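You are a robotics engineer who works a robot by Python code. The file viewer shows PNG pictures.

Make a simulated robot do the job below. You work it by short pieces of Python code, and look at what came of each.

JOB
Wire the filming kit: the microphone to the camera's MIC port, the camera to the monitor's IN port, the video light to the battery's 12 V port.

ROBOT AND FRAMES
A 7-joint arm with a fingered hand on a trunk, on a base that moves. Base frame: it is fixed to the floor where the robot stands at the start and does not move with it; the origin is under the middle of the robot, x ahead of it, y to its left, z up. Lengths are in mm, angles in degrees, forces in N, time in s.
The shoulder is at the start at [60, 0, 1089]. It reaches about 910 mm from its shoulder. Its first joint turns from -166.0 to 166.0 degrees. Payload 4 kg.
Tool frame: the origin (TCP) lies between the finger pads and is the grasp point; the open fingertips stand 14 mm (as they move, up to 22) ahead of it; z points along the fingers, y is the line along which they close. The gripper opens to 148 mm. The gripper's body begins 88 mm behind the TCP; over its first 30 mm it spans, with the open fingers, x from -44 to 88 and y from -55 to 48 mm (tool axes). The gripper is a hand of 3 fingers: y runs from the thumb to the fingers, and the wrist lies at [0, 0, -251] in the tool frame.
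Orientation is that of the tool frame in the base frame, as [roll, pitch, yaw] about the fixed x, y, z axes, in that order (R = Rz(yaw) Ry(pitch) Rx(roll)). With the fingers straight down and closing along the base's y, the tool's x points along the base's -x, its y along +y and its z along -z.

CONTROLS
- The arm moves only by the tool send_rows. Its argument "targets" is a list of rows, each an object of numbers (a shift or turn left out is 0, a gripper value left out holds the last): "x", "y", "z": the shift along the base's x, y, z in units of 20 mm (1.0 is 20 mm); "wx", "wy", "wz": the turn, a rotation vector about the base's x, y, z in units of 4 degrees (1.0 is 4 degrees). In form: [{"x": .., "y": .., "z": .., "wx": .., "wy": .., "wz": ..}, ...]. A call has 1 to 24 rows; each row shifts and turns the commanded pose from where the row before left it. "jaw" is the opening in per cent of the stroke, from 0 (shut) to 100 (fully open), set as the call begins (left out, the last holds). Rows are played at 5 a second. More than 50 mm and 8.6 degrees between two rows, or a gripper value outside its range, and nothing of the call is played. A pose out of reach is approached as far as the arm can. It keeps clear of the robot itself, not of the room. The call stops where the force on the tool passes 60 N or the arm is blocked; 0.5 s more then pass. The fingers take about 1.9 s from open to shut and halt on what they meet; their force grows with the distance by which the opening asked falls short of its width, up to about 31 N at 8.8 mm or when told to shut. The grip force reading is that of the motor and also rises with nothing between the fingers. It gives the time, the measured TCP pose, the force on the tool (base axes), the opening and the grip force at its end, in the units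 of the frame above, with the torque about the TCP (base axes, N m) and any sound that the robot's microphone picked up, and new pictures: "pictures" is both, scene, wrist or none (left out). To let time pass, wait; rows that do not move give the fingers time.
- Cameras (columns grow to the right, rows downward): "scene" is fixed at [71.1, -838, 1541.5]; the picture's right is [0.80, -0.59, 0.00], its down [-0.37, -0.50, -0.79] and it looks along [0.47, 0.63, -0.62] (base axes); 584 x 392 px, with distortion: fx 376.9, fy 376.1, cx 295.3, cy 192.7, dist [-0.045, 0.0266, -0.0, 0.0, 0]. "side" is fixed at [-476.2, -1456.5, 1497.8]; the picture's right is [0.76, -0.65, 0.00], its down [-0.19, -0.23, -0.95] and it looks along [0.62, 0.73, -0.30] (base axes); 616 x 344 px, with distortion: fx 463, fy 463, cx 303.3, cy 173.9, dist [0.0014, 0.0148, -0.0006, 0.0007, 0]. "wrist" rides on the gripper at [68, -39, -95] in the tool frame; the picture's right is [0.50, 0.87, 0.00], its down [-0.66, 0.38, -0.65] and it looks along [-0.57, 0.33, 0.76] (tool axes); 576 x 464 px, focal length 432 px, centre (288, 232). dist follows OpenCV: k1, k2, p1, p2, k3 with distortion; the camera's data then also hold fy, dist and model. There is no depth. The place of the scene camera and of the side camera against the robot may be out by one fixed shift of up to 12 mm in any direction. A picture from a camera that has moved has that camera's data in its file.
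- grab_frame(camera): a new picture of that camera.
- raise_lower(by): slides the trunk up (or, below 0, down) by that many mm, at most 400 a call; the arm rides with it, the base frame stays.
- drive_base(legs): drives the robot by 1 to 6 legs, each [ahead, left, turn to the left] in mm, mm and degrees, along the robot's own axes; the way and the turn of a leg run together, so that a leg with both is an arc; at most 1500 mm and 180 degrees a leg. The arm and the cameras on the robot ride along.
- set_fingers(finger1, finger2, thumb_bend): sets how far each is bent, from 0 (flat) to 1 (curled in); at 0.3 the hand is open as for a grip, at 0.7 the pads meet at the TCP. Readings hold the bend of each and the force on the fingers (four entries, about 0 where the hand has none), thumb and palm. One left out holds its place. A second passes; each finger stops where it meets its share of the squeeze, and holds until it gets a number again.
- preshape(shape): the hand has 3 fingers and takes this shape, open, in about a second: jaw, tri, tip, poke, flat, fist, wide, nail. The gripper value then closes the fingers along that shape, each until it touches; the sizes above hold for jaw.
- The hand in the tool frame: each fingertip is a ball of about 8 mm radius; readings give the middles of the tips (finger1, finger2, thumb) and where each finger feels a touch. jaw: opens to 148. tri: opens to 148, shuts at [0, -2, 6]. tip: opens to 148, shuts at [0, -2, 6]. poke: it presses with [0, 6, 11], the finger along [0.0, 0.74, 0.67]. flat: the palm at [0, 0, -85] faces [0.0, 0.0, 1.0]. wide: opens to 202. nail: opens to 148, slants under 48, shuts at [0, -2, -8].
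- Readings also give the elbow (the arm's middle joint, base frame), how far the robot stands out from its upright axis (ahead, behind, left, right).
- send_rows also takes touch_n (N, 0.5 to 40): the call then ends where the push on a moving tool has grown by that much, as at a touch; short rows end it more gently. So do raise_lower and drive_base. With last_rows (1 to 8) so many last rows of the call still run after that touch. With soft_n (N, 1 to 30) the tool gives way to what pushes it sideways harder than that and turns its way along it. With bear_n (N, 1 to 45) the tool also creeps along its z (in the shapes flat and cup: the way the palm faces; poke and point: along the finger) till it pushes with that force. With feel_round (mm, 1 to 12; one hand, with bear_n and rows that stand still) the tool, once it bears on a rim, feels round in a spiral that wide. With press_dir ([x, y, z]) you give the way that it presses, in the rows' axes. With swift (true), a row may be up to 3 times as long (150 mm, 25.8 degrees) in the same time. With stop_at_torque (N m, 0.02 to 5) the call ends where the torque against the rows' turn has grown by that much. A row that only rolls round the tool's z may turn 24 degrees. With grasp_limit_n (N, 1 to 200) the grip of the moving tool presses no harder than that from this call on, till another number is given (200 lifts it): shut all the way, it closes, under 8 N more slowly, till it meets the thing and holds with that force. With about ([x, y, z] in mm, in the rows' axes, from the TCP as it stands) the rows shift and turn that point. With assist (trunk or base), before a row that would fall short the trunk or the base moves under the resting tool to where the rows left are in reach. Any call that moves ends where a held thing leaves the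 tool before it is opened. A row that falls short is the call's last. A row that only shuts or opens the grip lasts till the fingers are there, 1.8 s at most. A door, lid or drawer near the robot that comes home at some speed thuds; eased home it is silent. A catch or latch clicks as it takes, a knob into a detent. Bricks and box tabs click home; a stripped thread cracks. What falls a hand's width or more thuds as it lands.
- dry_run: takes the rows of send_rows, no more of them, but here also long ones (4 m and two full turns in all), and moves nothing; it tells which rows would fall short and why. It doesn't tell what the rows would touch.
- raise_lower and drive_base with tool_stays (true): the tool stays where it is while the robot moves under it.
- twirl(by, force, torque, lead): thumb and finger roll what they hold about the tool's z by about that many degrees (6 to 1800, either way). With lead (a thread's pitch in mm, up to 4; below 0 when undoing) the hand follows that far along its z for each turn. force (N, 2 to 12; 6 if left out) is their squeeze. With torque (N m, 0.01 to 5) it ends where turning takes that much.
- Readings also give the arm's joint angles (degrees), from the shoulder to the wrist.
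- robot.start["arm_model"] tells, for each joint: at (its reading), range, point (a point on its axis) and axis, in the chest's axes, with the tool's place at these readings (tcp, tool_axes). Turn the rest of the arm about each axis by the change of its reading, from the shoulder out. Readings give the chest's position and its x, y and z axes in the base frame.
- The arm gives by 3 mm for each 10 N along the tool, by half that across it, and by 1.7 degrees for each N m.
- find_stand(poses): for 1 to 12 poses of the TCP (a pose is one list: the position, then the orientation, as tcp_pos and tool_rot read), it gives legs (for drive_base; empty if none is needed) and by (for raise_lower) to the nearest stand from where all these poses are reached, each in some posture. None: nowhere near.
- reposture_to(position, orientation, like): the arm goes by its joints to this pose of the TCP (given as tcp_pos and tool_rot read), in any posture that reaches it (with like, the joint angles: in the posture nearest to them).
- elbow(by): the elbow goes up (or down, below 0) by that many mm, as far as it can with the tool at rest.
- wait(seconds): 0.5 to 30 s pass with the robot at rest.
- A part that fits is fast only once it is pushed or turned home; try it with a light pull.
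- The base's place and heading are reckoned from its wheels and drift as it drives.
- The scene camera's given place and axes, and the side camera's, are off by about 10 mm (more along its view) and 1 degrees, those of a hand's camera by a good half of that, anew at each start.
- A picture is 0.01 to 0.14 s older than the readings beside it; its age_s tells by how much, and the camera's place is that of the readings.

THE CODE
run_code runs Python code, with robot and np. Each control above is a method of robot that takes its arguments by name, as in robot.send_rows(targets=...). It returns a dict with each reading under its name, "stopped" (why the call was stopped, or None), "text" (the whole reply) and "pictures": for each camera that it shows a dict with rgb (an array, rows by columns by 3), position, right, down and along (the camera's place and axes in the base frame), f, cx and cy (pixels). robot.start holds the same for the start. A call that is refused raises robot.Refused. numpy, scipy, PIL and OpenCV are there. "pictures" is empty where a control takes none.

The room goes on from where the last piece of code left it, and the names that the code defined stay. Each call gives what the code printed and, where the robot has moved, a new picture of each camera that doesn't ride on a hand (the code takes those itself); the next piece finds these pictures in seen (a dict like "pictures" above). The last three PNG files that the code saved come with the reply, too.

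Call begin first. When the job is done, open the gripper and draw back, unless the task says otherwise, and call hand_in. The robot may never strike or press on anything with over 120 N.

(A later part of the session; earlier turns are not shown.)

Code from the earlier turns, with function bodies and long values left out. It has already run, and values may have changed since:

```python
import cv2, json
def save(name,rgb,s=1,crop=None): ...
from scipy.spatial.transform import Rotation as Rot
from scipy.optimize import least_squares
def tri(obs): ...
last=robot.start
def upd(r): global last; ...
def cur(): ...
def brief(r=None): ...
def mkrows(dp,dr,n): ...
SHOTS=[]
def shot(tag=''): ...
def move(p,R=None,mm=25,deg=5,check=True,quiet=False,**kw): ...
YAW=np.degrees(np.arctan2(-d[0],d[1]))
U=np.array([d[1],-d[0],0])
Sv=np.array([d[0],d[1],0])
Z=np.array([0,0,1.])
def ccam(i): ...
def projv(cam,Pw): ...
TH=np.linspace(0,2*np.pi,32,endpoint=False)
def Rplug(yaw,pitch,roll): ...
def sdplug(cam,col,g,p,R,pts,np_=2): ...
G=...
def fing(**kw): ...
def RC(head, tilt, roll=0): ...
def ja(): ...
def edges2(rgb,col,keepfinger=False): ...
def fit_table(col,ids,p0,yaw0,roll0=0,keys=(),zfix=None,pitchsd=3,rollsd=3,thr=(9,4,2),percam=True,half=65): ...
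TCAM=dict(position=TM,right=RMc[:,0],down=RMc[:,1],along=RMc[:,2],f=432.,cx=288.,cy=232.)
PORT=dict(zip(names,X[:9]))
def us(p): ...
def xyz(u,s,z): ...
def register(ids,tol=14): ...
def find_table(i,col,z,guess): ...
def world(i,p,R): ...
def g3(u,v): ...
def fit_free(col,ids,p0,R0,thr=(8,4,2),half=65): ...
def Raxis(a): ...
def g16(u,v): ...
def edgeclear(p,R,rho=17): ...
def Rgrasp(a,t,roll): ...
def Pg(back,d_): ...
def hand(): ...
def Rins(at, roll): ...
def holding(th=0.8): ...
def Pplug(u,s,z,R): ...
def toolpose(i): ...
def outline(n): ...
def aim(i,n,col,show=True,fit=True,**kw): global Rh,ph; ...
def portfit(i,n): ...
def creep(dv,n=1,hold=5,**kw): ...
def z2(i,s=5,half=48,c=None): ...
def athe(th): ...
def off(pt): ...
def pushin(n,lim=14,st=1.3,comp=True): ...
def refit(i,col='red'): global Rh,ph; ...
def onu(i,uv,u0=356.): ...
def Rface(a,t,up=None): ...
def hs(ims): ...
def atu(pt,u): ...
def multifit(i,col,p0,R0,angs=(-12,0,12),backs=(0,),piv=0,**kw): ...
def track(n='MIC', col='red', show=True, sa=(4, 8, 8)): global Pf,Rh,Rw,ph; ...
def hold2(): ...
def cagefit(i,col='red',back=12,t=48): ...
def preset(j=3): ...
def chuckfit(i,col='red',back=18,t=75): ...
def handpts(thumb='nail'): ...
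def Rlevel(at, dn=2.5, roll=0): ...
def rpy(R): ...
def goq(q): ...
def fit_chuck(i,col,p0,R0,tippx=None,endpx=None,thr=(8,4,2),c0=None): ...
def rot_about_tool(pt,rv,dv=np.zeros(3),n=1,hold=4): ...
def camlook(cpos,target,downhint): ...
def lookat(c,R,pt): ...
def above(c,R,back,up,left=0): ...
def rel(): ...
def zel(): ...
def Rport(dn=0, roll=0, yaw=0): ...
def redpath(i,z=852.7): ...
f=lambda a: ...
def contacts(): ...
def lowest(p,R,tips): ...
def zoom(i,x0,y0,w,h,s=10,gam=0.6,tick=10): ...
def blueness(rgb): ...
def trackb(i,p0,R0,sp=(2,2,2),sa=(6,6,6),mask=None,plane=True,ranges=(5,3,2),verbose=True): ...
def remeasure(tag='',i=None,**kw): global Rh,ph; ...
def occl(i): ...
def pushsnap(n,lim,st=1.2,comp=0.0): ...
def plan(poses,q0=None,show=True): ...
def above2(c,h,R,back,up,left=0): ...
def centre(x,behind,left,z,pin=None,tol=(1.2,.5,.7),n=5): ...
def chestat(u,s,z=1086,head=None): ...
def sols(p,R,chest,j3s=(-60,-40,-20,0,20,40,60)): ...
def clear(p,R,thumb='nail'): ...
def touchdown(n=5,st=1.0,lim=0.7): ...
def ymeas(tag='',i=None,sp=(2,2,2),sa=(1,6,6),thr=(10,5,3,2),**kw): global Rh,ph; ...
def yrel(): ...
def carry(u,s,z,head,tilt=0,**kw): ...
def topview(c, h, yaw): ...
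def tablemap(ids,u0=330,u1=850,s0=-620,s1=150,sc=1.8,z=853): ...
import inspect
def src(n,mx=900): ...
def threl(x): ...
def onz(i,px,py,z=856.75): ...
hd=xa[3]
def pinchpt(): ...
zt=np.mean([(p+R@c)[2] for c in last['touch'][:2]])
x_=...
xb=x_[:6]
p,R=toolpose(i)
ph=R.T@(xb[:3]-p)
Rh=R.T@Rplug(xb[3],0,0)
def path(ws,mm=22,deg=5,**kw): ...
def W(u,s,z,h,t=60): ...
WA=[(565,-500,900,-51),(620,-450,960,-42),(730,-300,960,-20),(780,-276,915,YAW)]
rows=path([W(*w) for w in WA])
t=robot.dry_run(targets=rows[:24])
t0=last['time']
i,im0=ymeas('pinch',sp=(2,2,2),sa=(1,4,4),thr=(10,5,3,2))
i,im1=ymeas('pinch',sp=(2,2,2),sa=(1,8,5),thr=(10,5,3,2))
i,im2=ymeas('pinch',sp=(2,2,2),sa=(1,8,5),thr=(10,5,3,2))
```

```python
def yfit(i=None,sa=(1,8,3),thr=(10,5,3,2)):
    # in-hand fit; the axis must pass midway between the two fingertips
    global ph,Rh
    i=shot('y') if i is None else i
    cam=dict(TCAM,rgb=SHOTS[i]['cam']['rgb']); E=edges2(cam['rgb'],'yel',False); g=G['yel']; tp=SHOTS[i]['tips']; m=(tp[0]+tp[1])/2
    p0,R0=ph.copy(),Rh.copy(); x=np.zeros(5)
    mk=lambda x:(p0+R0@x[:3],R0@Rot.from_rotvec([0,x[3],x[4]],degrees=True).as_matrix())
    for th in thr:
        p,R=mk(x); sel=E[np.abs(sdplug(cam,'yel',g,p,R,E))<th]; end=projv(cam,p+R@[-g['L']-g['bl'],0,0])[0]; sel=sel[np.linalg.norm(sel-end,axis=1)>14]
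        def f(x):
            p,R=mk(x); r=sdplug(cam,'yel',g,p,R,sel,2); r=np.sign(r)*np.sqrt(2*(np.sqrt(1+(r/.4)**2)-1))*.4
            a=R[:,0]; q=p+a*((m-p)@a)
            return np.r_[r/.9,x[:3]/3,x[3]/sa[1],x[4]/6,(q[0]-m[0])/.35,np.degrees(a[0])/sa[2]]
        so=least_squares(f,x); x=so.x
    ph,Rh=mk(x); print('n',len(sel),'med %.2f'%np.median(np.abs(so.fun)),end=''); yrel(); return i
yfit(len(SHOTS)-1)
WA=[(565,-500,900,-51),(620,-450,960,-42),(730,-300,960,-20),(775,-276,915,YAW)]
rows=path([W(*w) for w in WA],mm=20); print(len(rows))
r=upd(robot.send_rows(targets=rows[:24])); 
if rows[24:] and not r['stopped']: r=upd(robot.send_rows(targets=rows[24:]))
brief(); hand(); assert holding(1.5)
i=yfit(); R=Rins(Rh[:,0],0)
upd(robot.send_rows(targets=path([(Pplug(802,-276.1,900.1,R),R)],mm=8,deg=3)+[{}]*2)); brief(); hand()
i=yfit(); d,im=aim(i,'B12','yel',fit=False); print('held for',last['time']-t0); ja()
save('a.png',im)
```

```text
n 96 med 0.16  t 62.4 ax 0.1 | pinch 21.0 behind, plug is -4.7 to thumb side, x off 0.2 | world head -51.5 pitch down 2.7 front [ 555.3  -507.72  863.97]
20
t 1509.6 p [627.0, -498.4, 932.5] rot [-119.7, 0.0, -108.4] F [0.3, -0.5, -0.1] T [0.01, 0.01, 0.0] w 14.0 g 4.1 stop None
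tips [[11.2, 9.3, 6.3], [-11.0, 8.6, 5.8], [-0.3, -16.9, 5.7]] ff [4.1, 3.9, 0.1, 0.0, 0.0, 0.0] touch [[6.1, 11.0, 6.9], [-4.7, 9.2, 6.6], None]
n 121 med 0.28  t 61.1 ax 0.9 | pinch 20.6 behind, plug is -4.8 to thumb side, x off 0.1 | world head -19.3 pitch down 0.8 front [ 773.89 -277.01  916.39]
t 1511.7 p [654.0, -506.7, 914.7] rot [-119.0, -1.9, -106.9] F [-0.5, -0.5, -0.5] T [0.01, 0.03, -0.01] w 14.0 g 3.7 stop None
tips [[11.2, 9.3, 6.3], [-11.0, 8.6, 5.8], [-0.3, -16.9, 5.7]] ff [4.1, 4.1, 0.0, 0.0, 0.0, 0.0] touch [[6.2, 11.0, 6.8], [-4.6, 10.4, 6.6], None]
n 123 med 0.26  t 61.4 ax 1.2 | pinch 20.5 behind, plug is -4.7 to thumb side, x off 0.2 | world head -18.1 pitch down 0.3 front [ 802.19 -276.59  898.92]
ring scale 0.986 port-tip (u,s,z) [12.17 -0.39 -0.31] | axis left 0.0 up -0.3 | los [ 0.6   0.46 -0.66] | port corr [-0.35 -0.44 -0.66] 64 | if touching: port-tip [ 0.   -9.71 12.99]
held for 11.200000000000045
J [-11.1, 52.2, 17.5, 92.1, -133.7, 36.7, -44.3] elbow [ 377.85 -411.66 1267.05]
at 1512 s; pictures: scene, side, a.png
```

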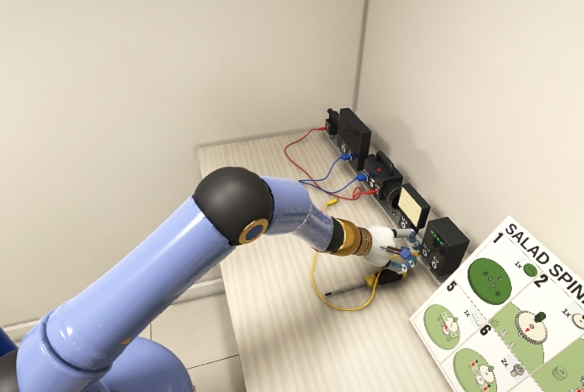

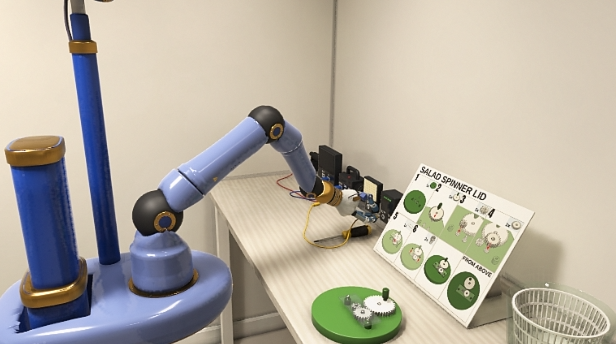

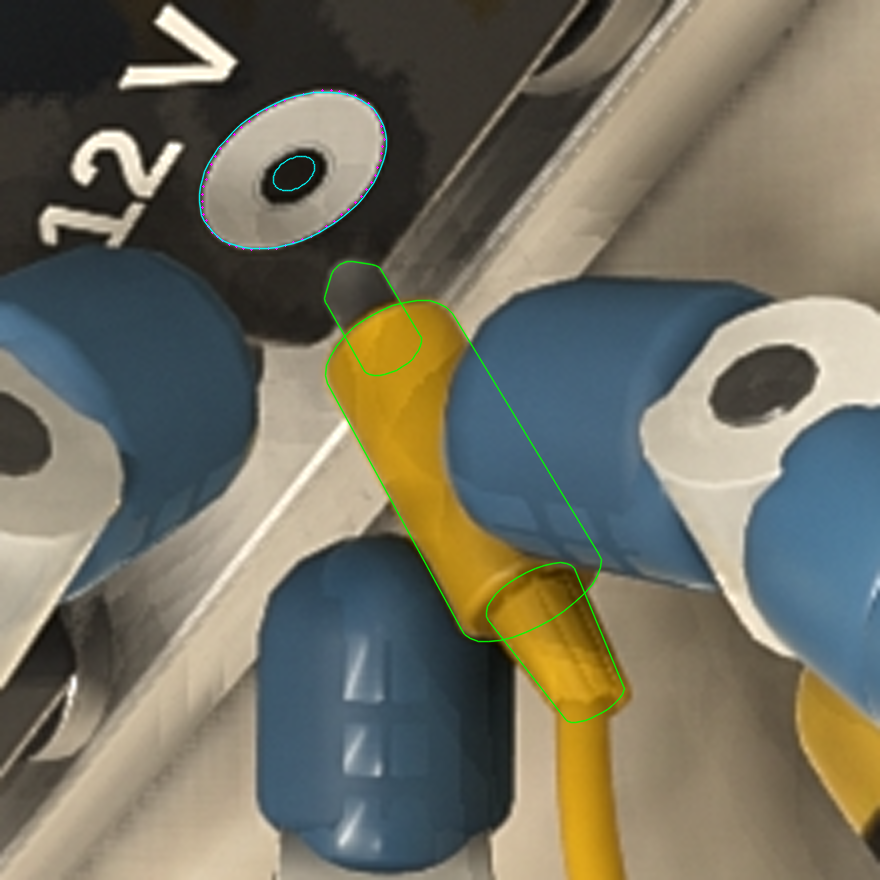

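```python
creep(10.5*U+0.1*Sv-0.9*Z,3,2); hand()
i=yfit(); d,im=aim(i,'B12','yel',fit=False); print('held for',last['time']-t0)
save('a.png',im)
```

```text
F(u,s,z) [ 0.24  0.12 -0.53] ff [4.0, 4.0, 0.1, 0.1, 0.1, 0.0]  
tips [[11.2, 9.3, 6.3], [-11.0, 8.6, 5.8], [-0.3, -16.9, 5.7]] ff [4.0, 4.0, 0.1, 0.1, 0.1, 0.0] touch [[6.3, 10.1, 7.3], [-4.7, 10.0, 7.1], None]
n 128 med 0.30  t 59.3 ax 2.3 | pinch 20.2 behind, plug is -4.9 to thumb side, x off 0.1 | world head -19.0 pitch down -1.8 front [ 811.5  -276.    899.34]
ring scale 0.987 port-tip (u,s,z) [ 2.65  0.03 -0.32] | axis left -1.0 up 1.8 | los [ 0.6   0.46 -0.65] | port corr [-0.59  0.52 -0.18] 57 | if touching: port-tip [ 0.   -1.99  2.56]
held for 12.200000000000045
at 1513 s; pictures: scene, side, a.png
```

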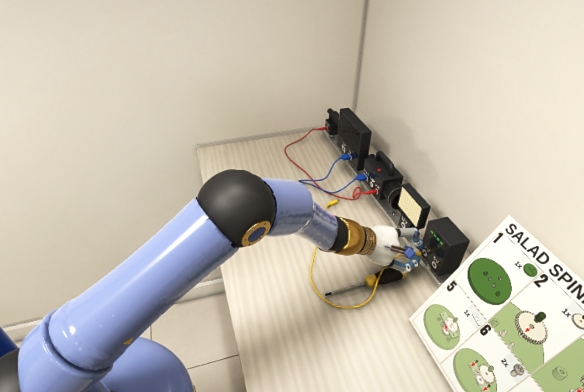

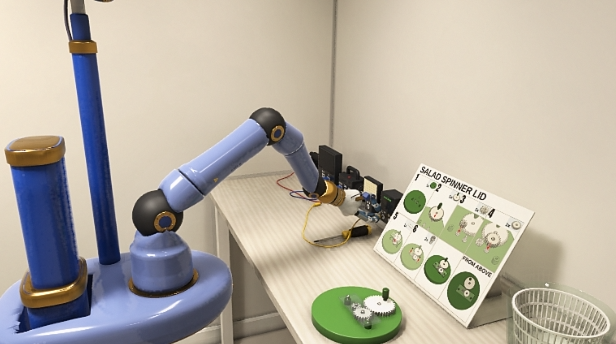

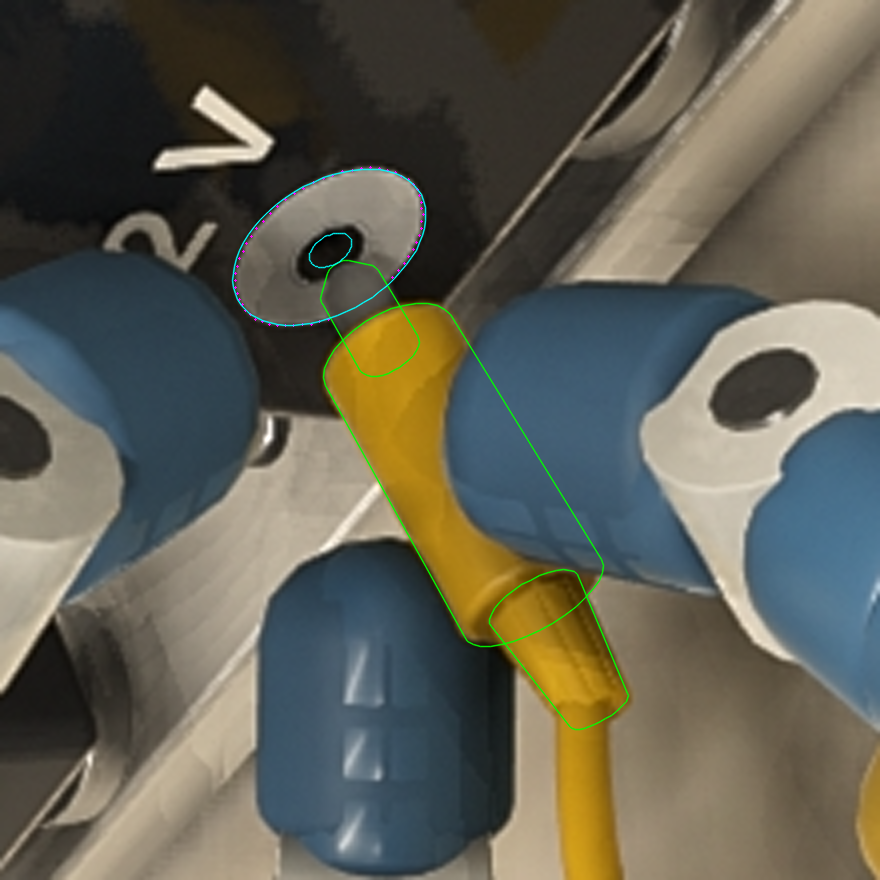

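```python
creep(3.0*U-0.4*Z+0.2*Sv,2,2)
for k in range(6):
    r=creep(1.5*U,1,2); mf=np.array(r['mean force'])
    i=yfit(); d,im=aim(i,'B12','yel',fit=False)
    if mf@U<-2.8 or not holding(1.5) or d[0]<-7: break
hand(); print('held for',last['time']-t0); save('a.png',im)
```

```text
F(u,s,z) [-0.11  0.18 -0.06] ff [3.8, 3.5, 0.0, 0.0, 0.1, 0.0]  
F(u,s,z) [-1.71 -0.09 -0.23] ff [3.9, 3.8, 0.0, 0.0, 0.0, 0.0]  
n 123 med 0.30  t 54.9 ax 3.4 | pinch 18.8 behind, plug is -6.1 to thumb side, x off 0.3 | world head -20.1 pitch down -6.2 front [ 816.06 -276.46  899.03]
ring scale 0.980 port-tip (u,s,z) [-1.1   0.3  -0.94] | axis left -2.0 up 6.2 | los [ 0.6   0.46 -0.65] | port corr [-0.18 -0.03 -0.23] 50 | if touching: port-tip [ 0.    1.14 -2.13]
F(u,s,z) [-0.61  0.02 -0.2 ] ff [0.0, 0.0, 0.1, 0.2, 0.0, 0.1] stopped in row 3: the held thing left the tool; the commanded pose is now the measured one 
n 13 med 0.42  t 63.4 ax 2.8 | pinch 19.0 behind, plug is -9.1 to thumb side, x off 0.1 | world head -19.8 pitch down 2.3 front [ 817.7  -277.07  896.23]
ring scale 0.994 port-tip (u,s,z) [-3.16  1.07  3.59] | axis left -1.7 up -2.3 | los [ 0.59  0.45 -0.67] | port corr [-0.3  -0.13 -0.28] 42 | if touching: port-tip [0.   3.47 0.03]
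tips [[10.1, 6.1, 5.7], [-10.0, 5.7, 6.2], [-0.3, -16.9, 5.7]] ff [0.0, 0.0, 0.1, 0.2, 0.0, 0.1] touch None
held for 14.799999999999955
at 1515 s; pictures: scene, side, a.png
```

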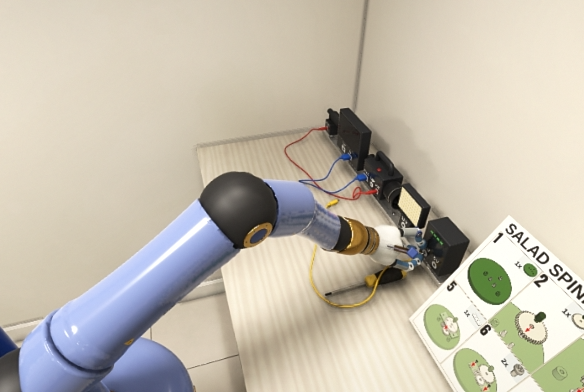

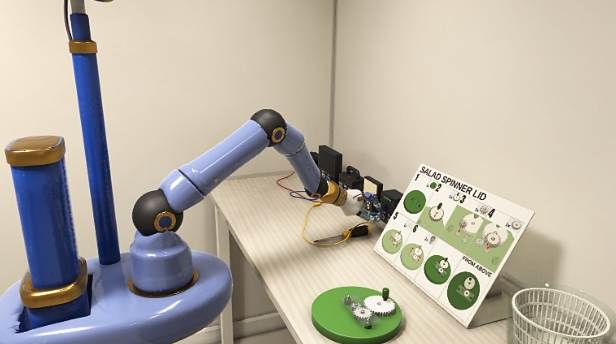

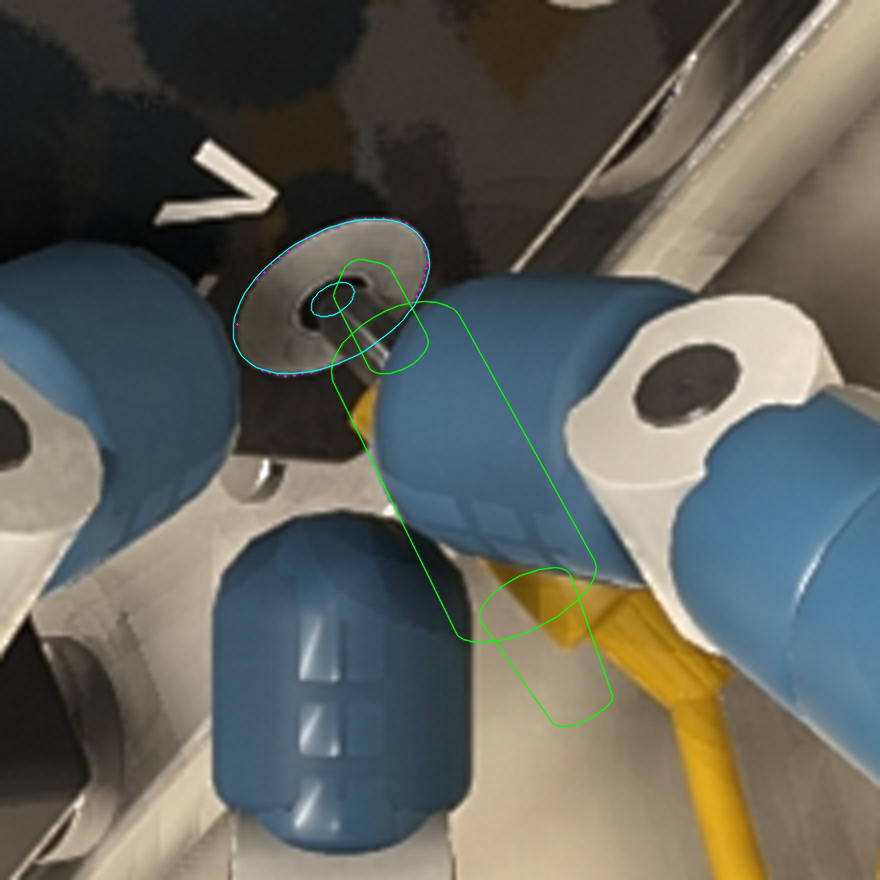

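```python
upd(robot.wait(seconds=1)); i=shot('slip'); hand()
save('a.png',SHOTS[i]['cam']['rgb'],2)
```

```text
tips [[10.1, 6.1, 5.7], [-10.0, 5.7, 6.2], [-0.3, -16.9, 5.7]] ff [0.1, 0.0, 0.1, 0.1, 0.1, 0.0] touch None
at 1516 s; pictures: scene, side, a.png
```

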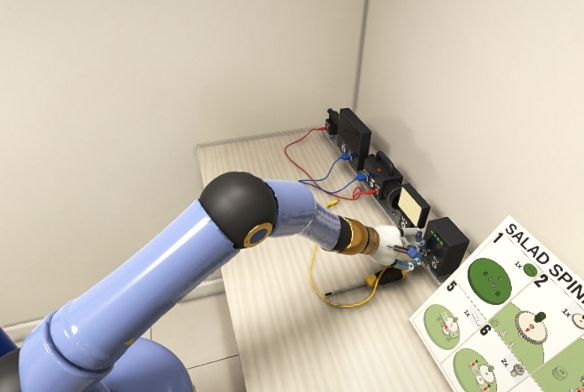

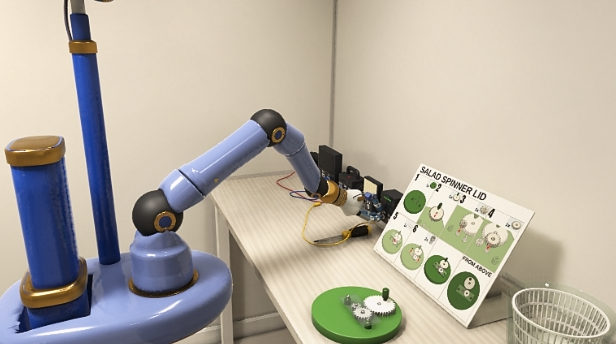

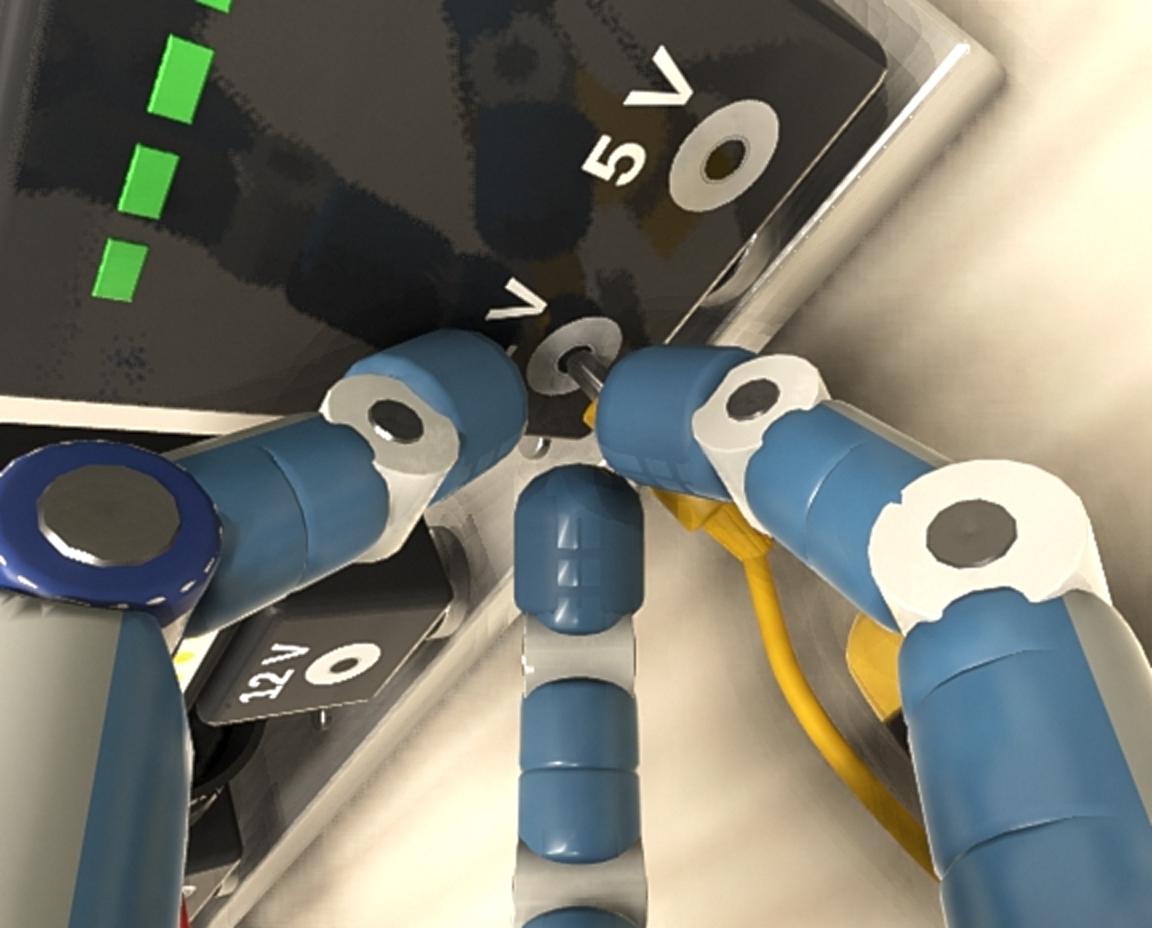

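```python
upd(robot.send_rows(targets=mkrows(Z*10-U*6,np.zeros(3),4)+[{}])); brief()
upd(robot.send_rows(targets=[{}]*4,jaw=22,grasp_limit_n=200)); hand()
i1=shot('hang')
move(cur()[0]+Z*12-Sv*25-U*6,None,mm=6,touch_n=2); upd(robot.wait(seconds=.5)); i2=shot('hang')
save('a.png',hs([SHOTS[i1]['cam']['rgb'],SHOTS[i2]['cam']['rgb']]))
```

```text
t 1517.5 p [662.8, -510.9, 924.6] rot [-118.9, -2.1, -107.0] F [-0.1, -0.2, -0.8] T [0.01, 0.01, -0.04] w 10.4 g 0.1 stop None
tips [[21.0, 11.7, 6.0], [-21.2, 12.5, 5.9], [0.4, -23.8, 5.8]] ff [0.0, 0.0, 0.0, 0.0, 0.0, 0.1] touch None
t 1520.4 p [651.0, -532.1, 936.0] rot [-118.9, -2.1, -106.9] F [-0.1, -0.4, 0.0] T [0.03, -0.01, -0.01] w 32.9 g 0.0 stop None
at 1521 s; pictures: scene, side, a.png
```

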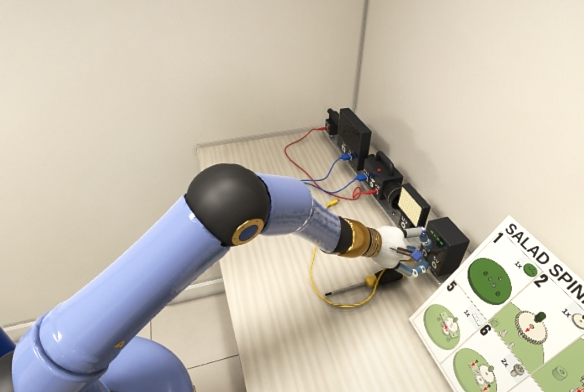

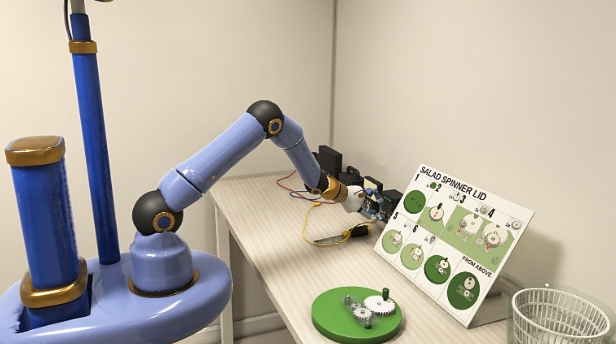

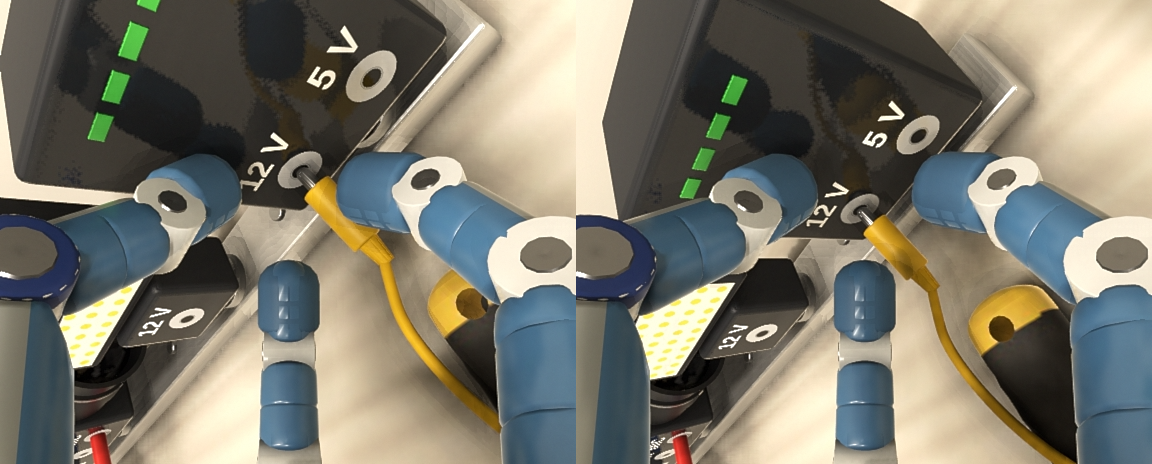

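```python
a0=np.cos(np.radians(20))*U+np.sin(np.radians(20))*Z
pw,Rw,ims=fit_free('yel',[i1,i2],PORT['B12']-a0*9.5,Raxis(a0),thr=(16,8,4,2)); a=Rw[:,0].copy()
print('tip',us(pw+9.5*a),'grip pt',us(pw-17*a),'rear',us(pw-25*a),'boot end',us(pw-35*a))
for i in(i1,i2): c,R_,dx,pts_=portfit(i,'B12'); print('port corr',np.array([U,Sv,Z])@R_@dx)
print('hole in handle',[(us(x[0]),x[1]) for x in [tri([(ccam(i1),471,304),(ccam(i2),425,328)])]] if False else '')
save('a.png',hs(ims)); save('b.png',hs([zoom(i1,270,140,260,310,s=2.2,gam=.8,tick=20),zoom(i2,260,150,260,310,s=2.2,gam=.8,tick=20)]))
```

```text
yel us [ 816.27 -276.32  896.74] head -17.4 droop -21.6 off [-0.1 -0.2  0.   0.1  0.2 -0. ] n [144, 162]
tip [ 825.1  -276.22  900.24] grip pt [ 800.47 -276.51  890.47] rear [ 793.03 -276.6   887.52] boot end [ 783.74 -276.71  883.83]
ring scale 0.993 port corr [-0.34 -0.2  -0.35]
ring scale 0.989 port corr [-0.49  0.2  -0.21]
hole in handle
at 1521 s; pictures: a.png, b.png
```

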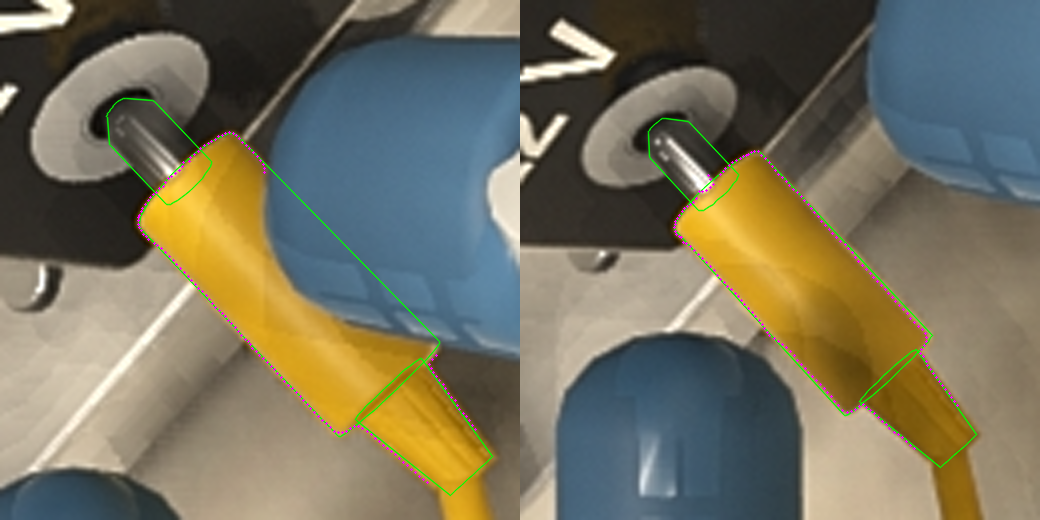

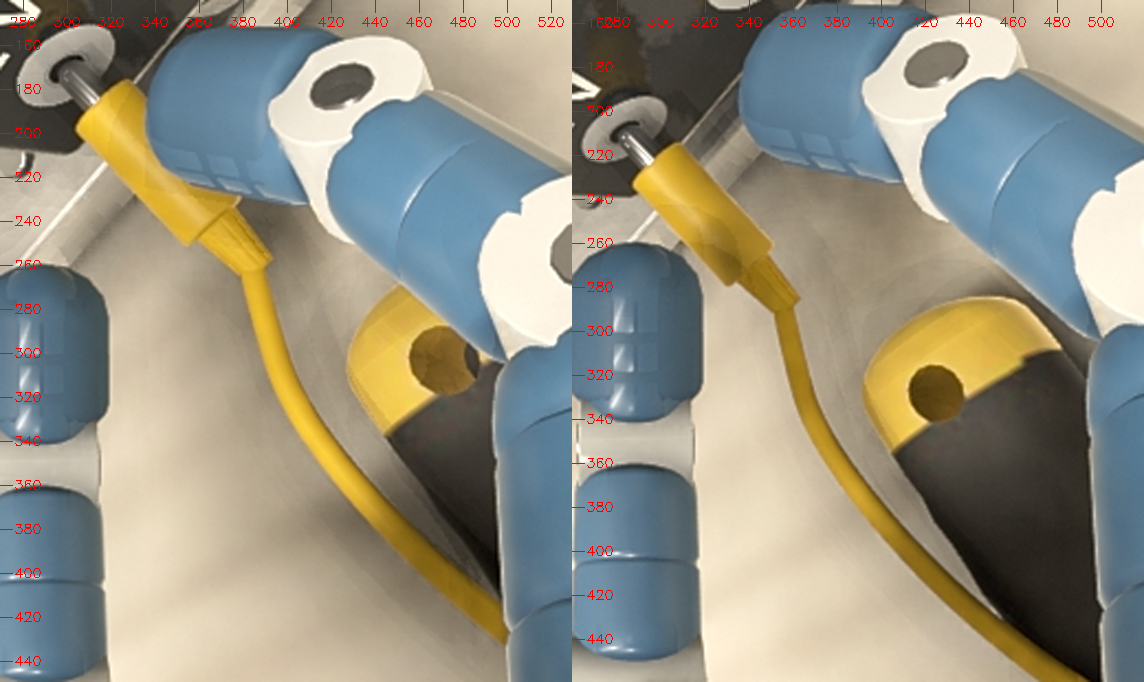

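```python
hp=tri([(ccam(i1),471,304),(ccam(i2),425,328)]); print('mark on handle',us(hp[0]),hp[1])
# handle axis from its silhouette in view i2 (axis height 866)
for px in [(465,312),(405,354),(435,333),(470,420)]: print(px,us(onz(i2,*px,z=866)))
for px in [(420,292),(445,285)]: print('end',px,us(onz(i2,*px,z=866)))
# cable by two views
def ridge(i,ys,x0,x1):
    rgb=SHOTS[i]['cam']['rgb'].astype(int); m=(rgb[...,0]-rgb[...,2]>70)&(rgb[...,1]-rgb[...,2]>45); out=[]
    for y in ys:
        xs=np.where(m[y,x0:x1])[0]
        if len(xs): 
            g=np.split(xs,np.where(np.diff(xs)>1)[0]+1)[0]; out.append((g.mean()+x0,y))
    return out
c1=ridge(i1,range(268,415,2),370,500); c2=ridge(i2,range(295,455,20),345,500)
for q in c2:
    b=min((tri([(ccam(i1),*p_),(ccam(i2),*q)]) for p_ in c1),key=lambda t:np.abs(t[1]).sum()); print(q,us(b[0]).round(0),np.abs(b[1]).sum().round(1))
```

```text
mark on handle [ 756.99 -291.67  882.82] [[-0.1, -0.2], [0.1, 0.1]]
(465, 312) [ 756.97 -299.27  865.75]
(405, 354) [ 757.15 -267.85  865.75]
(435, 333) [ 757.05 -284.39  865.75]
(470, 420) [ 726.48 -277.04  865.75]
end (420, 292) [ 772.69 -288.78  865.75]
end (445, 285) [ 768.88 -299.03  865.75]
(np.float64(356.5), 295) [ 781. -276.  886.] 0.4
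(np.float64(361.0), 315) [ 773. -275.  889.] 1.1
(np.float64(367.0), 335) [ 766. -273.  889.] 0.5
(np.float64(376.5), 355) [ 758. -274.  891.] 0.6
(np.float64(391.0), 375) [ 750. -274.  889.] 0.5
(np.float64(408.0), 395) [ 742. -275.  887.] 1.5
(np.float64(427.0), 415) [ 734. -278.  888.] 0.6
(np.float64(449.5), 435) [ 728. -268.  868.] 25.9
at 1521 s; pictures: none, as the robot has not moved
```

```python
def fingerpts(rf,rt):
    pts=[]
    for k,(rad,r) in enumerate(((np.array([.866,.5,0]),rf),(np.array([-.866,.5,0]),rf),(np.array([0,-1.,0]),rt))):
        t=rad*r+[0,0,6]; dj=t+12*rad+[0,0,-19]; kn=t+31*rad+[0,0,-46]; bs=38*rad+[0,0,-85]
        for f in(0,.5): pts+=[(t+(dj-t)*f,8.5+1.5*f,'f%d d'%k),(dj+(kn-dj)*f,10+2*f,'f%d m'%k),(kn+(bs-kn)*f,13,'f%d p'%k)]
    pts+=[(np.array([44*np.cos(a),48*np.sin(a),z]),0,'palm') for a in TH[::2] for z in(-85,-136)]+[(np.array([72,-40,-102.]),22,'cam')]
    return pts
def clear2(p,R,rf=19,rt=17):
    H=[(us(p+R@q),r,n) for q,r,n in fingerpts(rf,rt)]
    a=min((825.4-w[0]-r,n) for w,r,n in H if w[2]-r<1020); b=min((w[2]-r-851,n) for w,r,n in H)
    d=min((np.linalg.norm([w[0]-np.clip(w[0],690,764),w[1]+284,w[2]-866.5])-16-r,n) for w,r,n in H)
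    return 'face %.1f %s, table %.0f %s, handle %.1f %s'%(*a,*b,*d)
def Rpl(a,t,roll):
    up=Rot.from_rotvec(a*roll,degrees=True).apply(Z); return Rface(a,t,up)
for t in (38,44,50):
    for ro in (0,-12,-24):
        R,uv=Rpl(a,t,ro); pt=pw-20*a-4.5*uv; p=pt-R@[0,9.5,6]
        th=p+R@[0,-20,6]; e=th-pw
        print(t,ro,clear2(p,R,19,20),'| thumb along %.1f above %.1f'%(e@a,e@uv))
```

```text
38 0 face 2.7 f2 d, table 26 f0 d, handle 8.4 f0 m | thumb along 3.2 above 13.7
38 -12 face 2.6 f2 d, table 22 f1 p, handle 10.1 f0 m | thumb along 3.2 above 13.7
38 -24 face 2.3 f2 d, table 13 f1 p, handle 11.9 f0 m | thumb along 3.2 above 13.7
44 0 face 5.4 f2 d, table 26 f0 d, handle 6.1 palm | thumb along 1.2 above 16.0
44 -12 face 5.3 f2 d, table 17 f1 p, handle 8.4 palm | thumb along 1.2 above 16.0
44 -24 face 5.0 f2 d, table 8 f1 p, handle 10.4 f0 m | thumb along 1.2 above 16.0
50 0 face 8.3 f2 d, table 21 f0 p, handle -3.5 palm | thumb along -1.0 above 18.1
50 -12 face 8.2 f2 d, table 12 f1 p, handle -0.6 palm | thumb along -1.0 above 18.1
50 -24 face 7.8 f2 d, table 4 f1 p, handle 2.5 palm | thumb along -1.0 above 18.1
at 1521 s; pictures: none, as the robot has not moved
```

```python
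upd(robot.send_rows(targets=[{}]*3,jaw=17)); hand()
R,uv=Rpl(a,44,-8); 
def Pg(back,below): return pw-back*a-below*uv-R@pinchpt()
def grel(pw_=None,a_=None):
    pw_=pw if pw_ is None else pw_; a_=a if a_ is None else a_
    p,R_=cur(); lf=np.cross(Z,a_); lf/=np.linalg.norm(lf); up=np.cross(a_,lf); lf2=-R_[:,0]-a_*(-R_[:,0]@a_); lf2/=np.linalg.norm(lf2); up2=np.cross(a_,lf2)
    T=[p+R_@np.array(t)-pw_ for t in last['fingertips']]
    print('  along,left,up:',*['%s (%.1f %.1f %.1f)'%(n,t@a_,t@lf2,t@up2) for n,t in zip(('f1','f2','th'),T)])
    return np.array([[t@a_,t@lf2,t@up2] for t in T]),np.c_[a_,lf2,up2]
move(Pg(24,-22),R,mm=6,deg=3,touch_n=2); move(Pg(22,-12),R,mm=3,touch_n=2); upd(robot.wait(seconds=.5)); i3=shot('hang')
pw,Rw,ims=fit_free('yel',[i1,i2,i3],pw,Rw,thr=(8,4,2)); a=Rw[:,0].copy(); grel(); print(clear2(*cur()))
save('a.png',hs([ims[2],zoom(i3,190,110,200,200,s=2.6,gam=.8,tick=50)]))
```

```text
tips [[16.1, 9.4, 4.8], [-16.4, 9.5, 6.0], [-0.3, -19.9, 5.8]] ff [0.0, 0.1, 0.1, 0.1, 0.0, 0.0] touch None
t 1523.7 p [658.6, -505.2, 919.1] rot [-114.2, -7.2, -110.4] F [-0.7, 0.1, -0.3] T [0.02, 0.03, -0.03] w 24.8 g 0.1 stop None
t 1525.0 p [663.5, -506.7, 911.4] rot [-114.2, -7.2, -110.4] F [0.0, 0.0, 1.2] T [-0.02, 0.02, 0.0] w 24.8 g 0.0 stop None
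yel us [ 816.22 -276.32  897.12] head -18.2 droop -22.7 off [-0.2 -0.3 -0.1 -0.   0.  -0.1  0.2  0.3  0.3] n [144, 161, 148]
  along,left,up: f1 (-21.7 -17.6 12.2) f2 (-22.7 18.6 12.5) th (-0.5 0.9 32.9)
face 14.7 f2 d, table 35 f1 p, handle 16.9 f0 m
at 1526 s; pictures: scene, side, a.png
```

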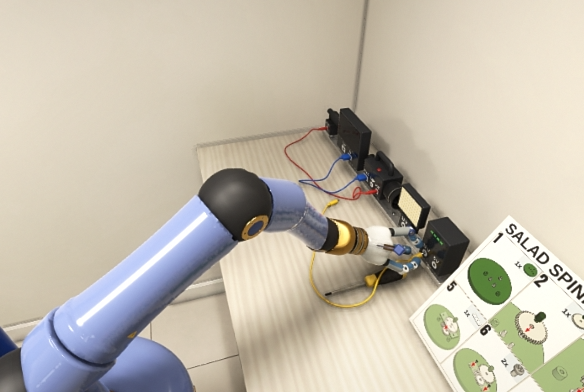

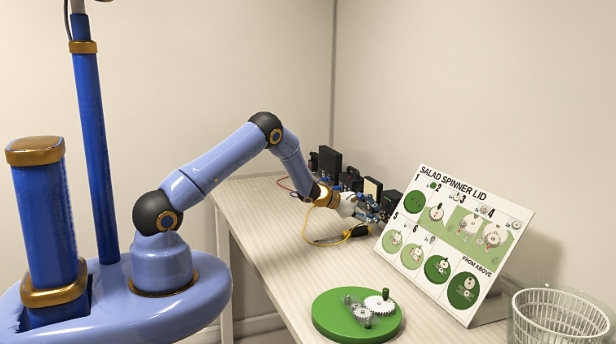

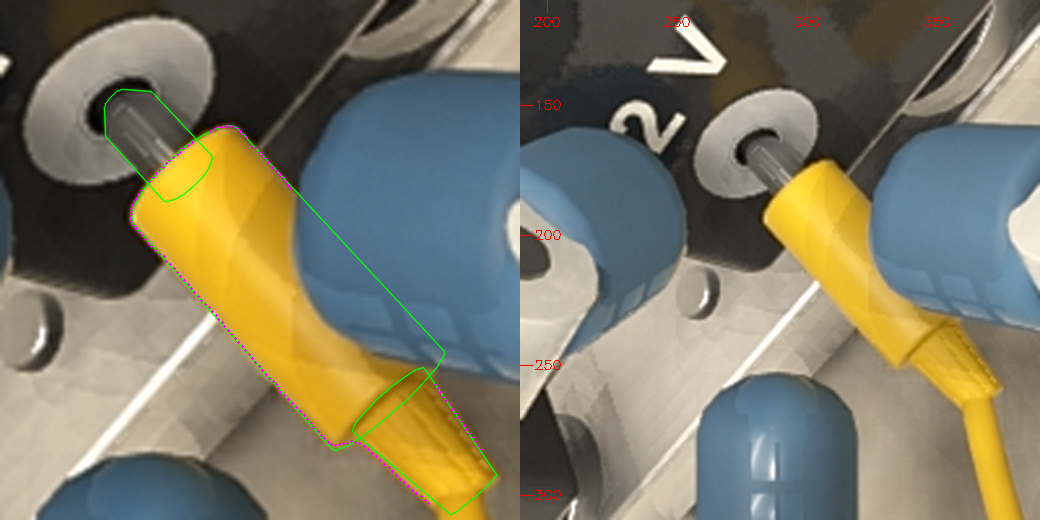

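```python
def gto(back,below,n=3,**kw):
    T,B=grel(); m=(T[0]+T[1])/2; e=np.array([-back,0,-below])-m
    upd(robot.send_rows(targets=mkrows(B@e,np.zeros(3),n)+[{}]*2,touch_n=2,**kw)); print('  ',last['stopped'],last['finger forces'])
gto(21.5,-2,4); gto(21.5,4.5,4); T,B=grel(); print(clear2(*cur()))
i4=shot('hang'); p_,R_,ims=fit_free('yel',[i4],pw,Rw,thr=(6,3,2)); hand()
save('a.png',hs([ims[0],zoom(i4,190,110,200,200,s=2.6,gam=.8,tick=50)]))
```

```text
along,left,up: f1 (-21.7 -17.6 12.2) f2 (-22.7 18.6 12.5) th (-0.5 0.9 32.9)
   None [0.1, 0.0, 0.0, 0.1, 0.0, 0.1]
  along,left,up: f1 (-21.0 -18.8 1.9) f2 (-22.0 17.4 2.3) th (0.2 -0.3 22.6)
   None [0.1, 0.0, 0.0, 0.0, 0.1, 0.0]
  along,left,up: f1 (-21.7 -15.6 -4.3) f2 (-22.7 20.6 -4.0) th (-0.5 3.0 16.3)
face 8.3 f2 d, table 20 f1 p, handle 5.5 f0 m
yel us [ 815.91 -275.55  897.33] head -19.0 droop -24.0 off [0. 0. 0.] n [178]
tips [[18.0, 9.8, 6.3], [-18.2, 10.0, 5.7], [-0.3, -19.9, 5.8]] ff [0.1, 0.0, 0.0, 0.0, 0.1, 0.0] touch None
at 1528 s; pictures: scene, side, a.png
```

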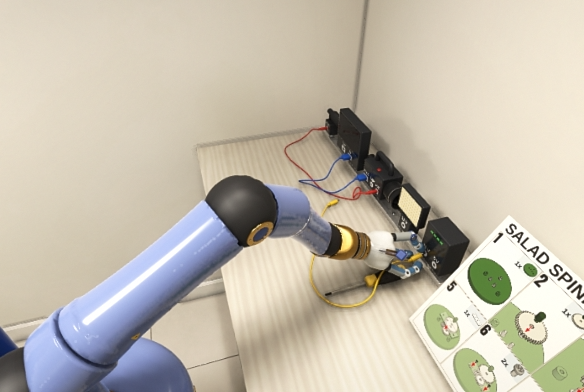

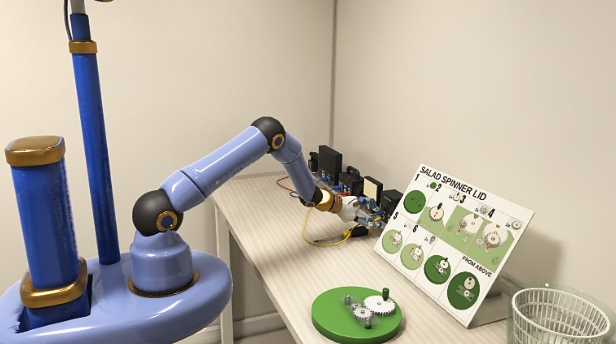

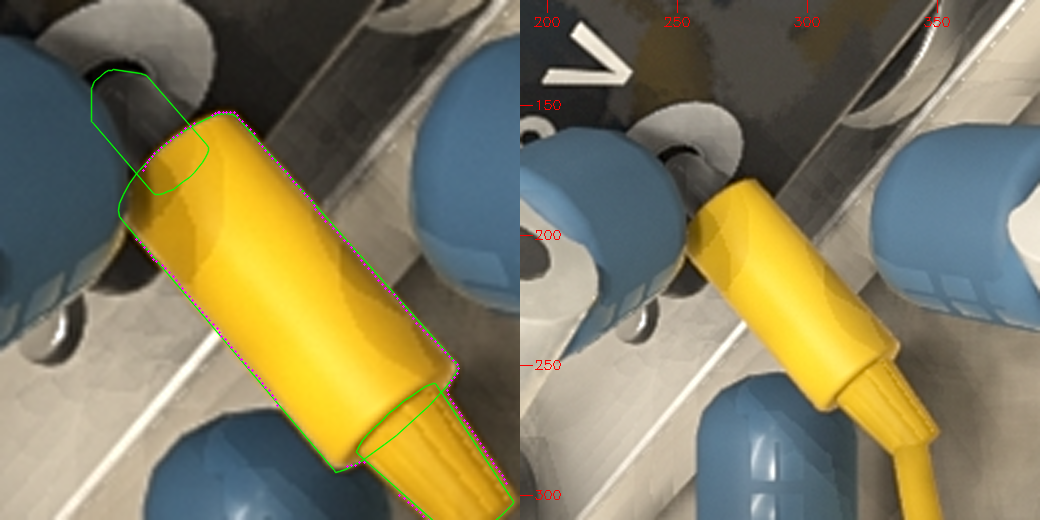

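```python
for k in range(3):
    T,B=grel(); m=(T[0]+T[1])/2; e=np.array([-22,0.4,-5.3])-m
    if abs(e[1])<.8 and abs(e[2])<.9 and abs(e[0])<1.3: break
    upd(robot.send_rows(targets=mkrows(B@e*.8,np.zeros(3),2)+[{}]*2,touch_n=2))
else: T,B=grel()
m=(T[0]+T[1])/2
if abs(m[1]-.4)<1.3 and m[2]<-4:
    fing(finger1=0.695,finger2=0.695); t0=last['time']; upd(robot.wait(seconds=.5)); hand(); brief(); grel()
i=shot('pinch'); p,R=toolpose(i); ph=R.T@(pw-p); Rh=R.T@Rw
_,im=ymeas(i=i,sp=(2,2,2),sa=(1,8,5),thr=(14,7,3,2))
save('a.png',hs([im,zoom(i,190,110,200,200,s=2.6,gam=.8,tick=50)]))
```

```text
along,left,up: f1 (-21.7 -15.6 -4.3) f2 (-22.7 20.6 -4.0) th (-0.5 3.0 16.3)
  along,left,up: f1 (-20.8 -18.1 -5.5) f2 (-21.8 18.1 -5.2) th (0.3 0.5 15.2)
bend [0.68, 0.68, 0.63] tips [[9.9, 4.3, 7.3], [-11.0, 2.5, 7.5], [-0.3, -19.9, 5.8]] ff [10.6, 11.0, 0.0, 0.0, 0.0, 0.0] g 10.7 F [-2.5, 0.9, -1.4] None
tips [[9.9, 4.3, 7.3], [-10.5, 4.1, 7.2], [-0.3, -19.9, 5.8]] ff [10.8, 11.2, 0.0, 0.1, 0.1, 0.0] touch [[5.6, 3.4, 6.4], [-5.8, 2.5, 5.0], None]
t 1531.0 p [669.4, -510.8, 896.1] rot [-114.3, -7.2, -110.4] F [-2.8, 0.3, 0.7] T [0.05, 0.04, 0.04] w 11.6 g 10.7 stop None
  along,left,up: f1 (-16.6 -9.4 -1.8) f2 (-16.7 11.0 -1.6) th (0.0 1.0 15.8)
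yel d [ 1.87 -0.72  0.71] rot(roll,pitch,yaw) [ 0.07  3.38 -0.6 ] [] sd [0.18 0.38 0.53 1.   2.64 1.98] n 93 med 0.22
  t 46.3 ax 1.4 | pinch 17.7 behind, plug is 3.1 to thumb side, x off 0.1 | world head -19.4 pitch down -19.5 front [ 817.17 -275.8   897.86]
at 1531 s; pictures: scene, side, a.png
```

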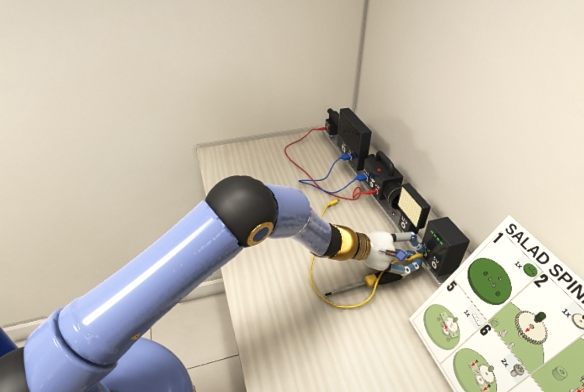

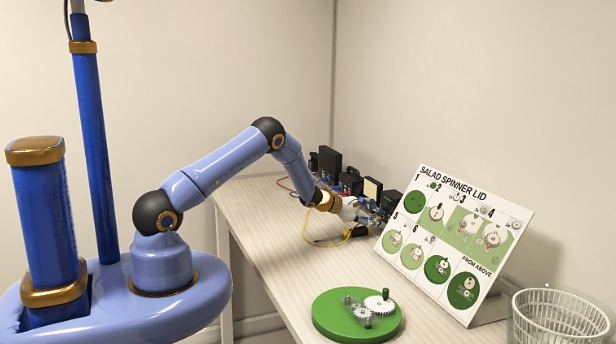

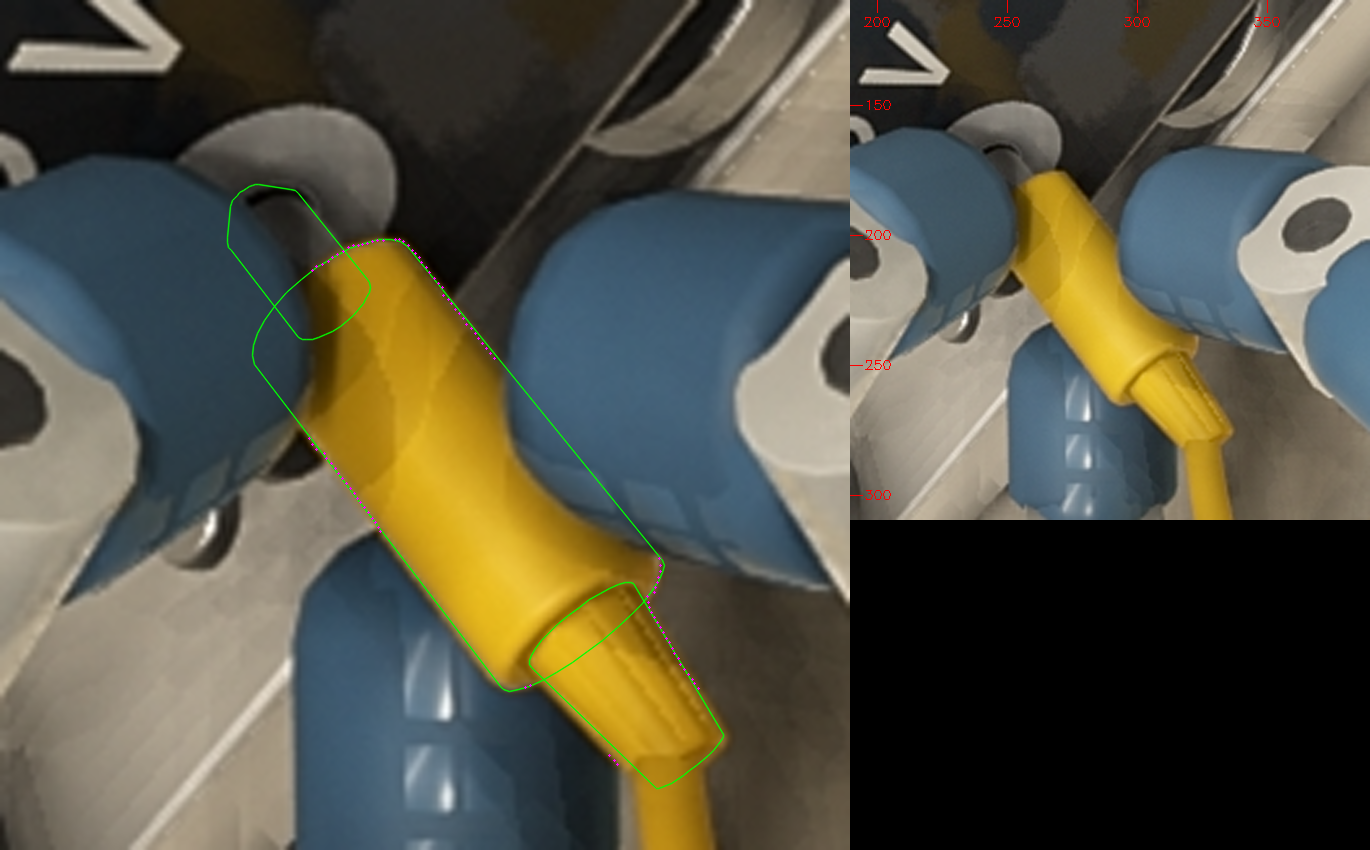

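```python
ims=[]
for k in range(3):
    creep(Z*3.1-U*0.2,2,1); i,im=ymeas(sp=(2,2,2),sa=(1,8,5),thr=(14,7,3,2)); ims.append(zoom(i,200,110,170,200,s=2.2,gam=.8,tick=50))
hand(); d,im=aim(i,'B12','yel',fit=False); print('held',last['time']-t0); save('a.png',hs(ims))
```

```text
F(u,s,z) [-4.33  0.37 -2.4 ] ff [11.0, 11.5, 0.0, 0.0, 0.1, 0.0]  
yel d [-0.01  1.04 -2.63] rot(roll,pitch,yaw) [0.   3.53 1.63] [] sd [0.3  0.34 0.46 1.   2.74 2.06] n 92 med 0.3
  t 49.8 ax -0.1 | pinch 18.3 behind, plug is 2.2 to thumb side, x off -0.7 | world head -18.3 pitch down -15.6 front [ 816.94 -276.82  896.32]
F(u,s,z) [-2.56  0.11 -1.6 ] ff [11.0, 11.4, 0.0, 0.0, 0.1, 0.1]  
yel d [-0.62  0.23 -2.33] rot(roll,pitch,yaw) [-0.01 11.35  4.6 ] [] sd [0.5  0.38 0.49 1.   1.91 1.57] n 101 med 0.34
  t 61.3 ax -4.4 | pinch 17.7 behind, plug is 3.0 to thumb side, x off 0.0 | world head -15.4 pitch down -3.7 front [ 816.38 -276.09  898.61]
F(u,s,z) [-2.75  0.36 -1.8 ] ff [10.7, 11.2, 0.0, 0.0, 0.0, 0.0]  
yel d [-1.18 -0.39 -1.56] rot(roll,pitch,yaw) [ 0.08 10.54  3.23] [] sd [0.72 0.45 0.54 0.99 1.22 1.19] n 107 med 0.17
  t 72.0 ax -7.3 | pinch 15.9 behind, plug is 5.3 to thumb side, x off 0.8 | world head -13.9 pitch down 7.2 front [ 816.41 -275.88  899.95]
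tips [[11.3, 5.1, 7.1], [-9.5, 6.4, 6.9], [-0.3, -19.9, 5.8]] ff [10.7, 11.2, 0.0, 0.0, 0.0, 0.0] touch [[6.1, 4.8, 6.2], [-5.3, 4.4, 7.8], None]
ring scale 0.963 port-tip (u,s,z) [-1.08 -0.56 -0.18] | axis left 4.2 up -7.2 | los [ 0.68  0.4  -0.61] | port corr [-0.07 -0.5  -0.61] 29 | if touching: port-tip [-0.    0.07 -1.15]
held 3.0
at 1534 s; pictures: scene, side, a.png
```

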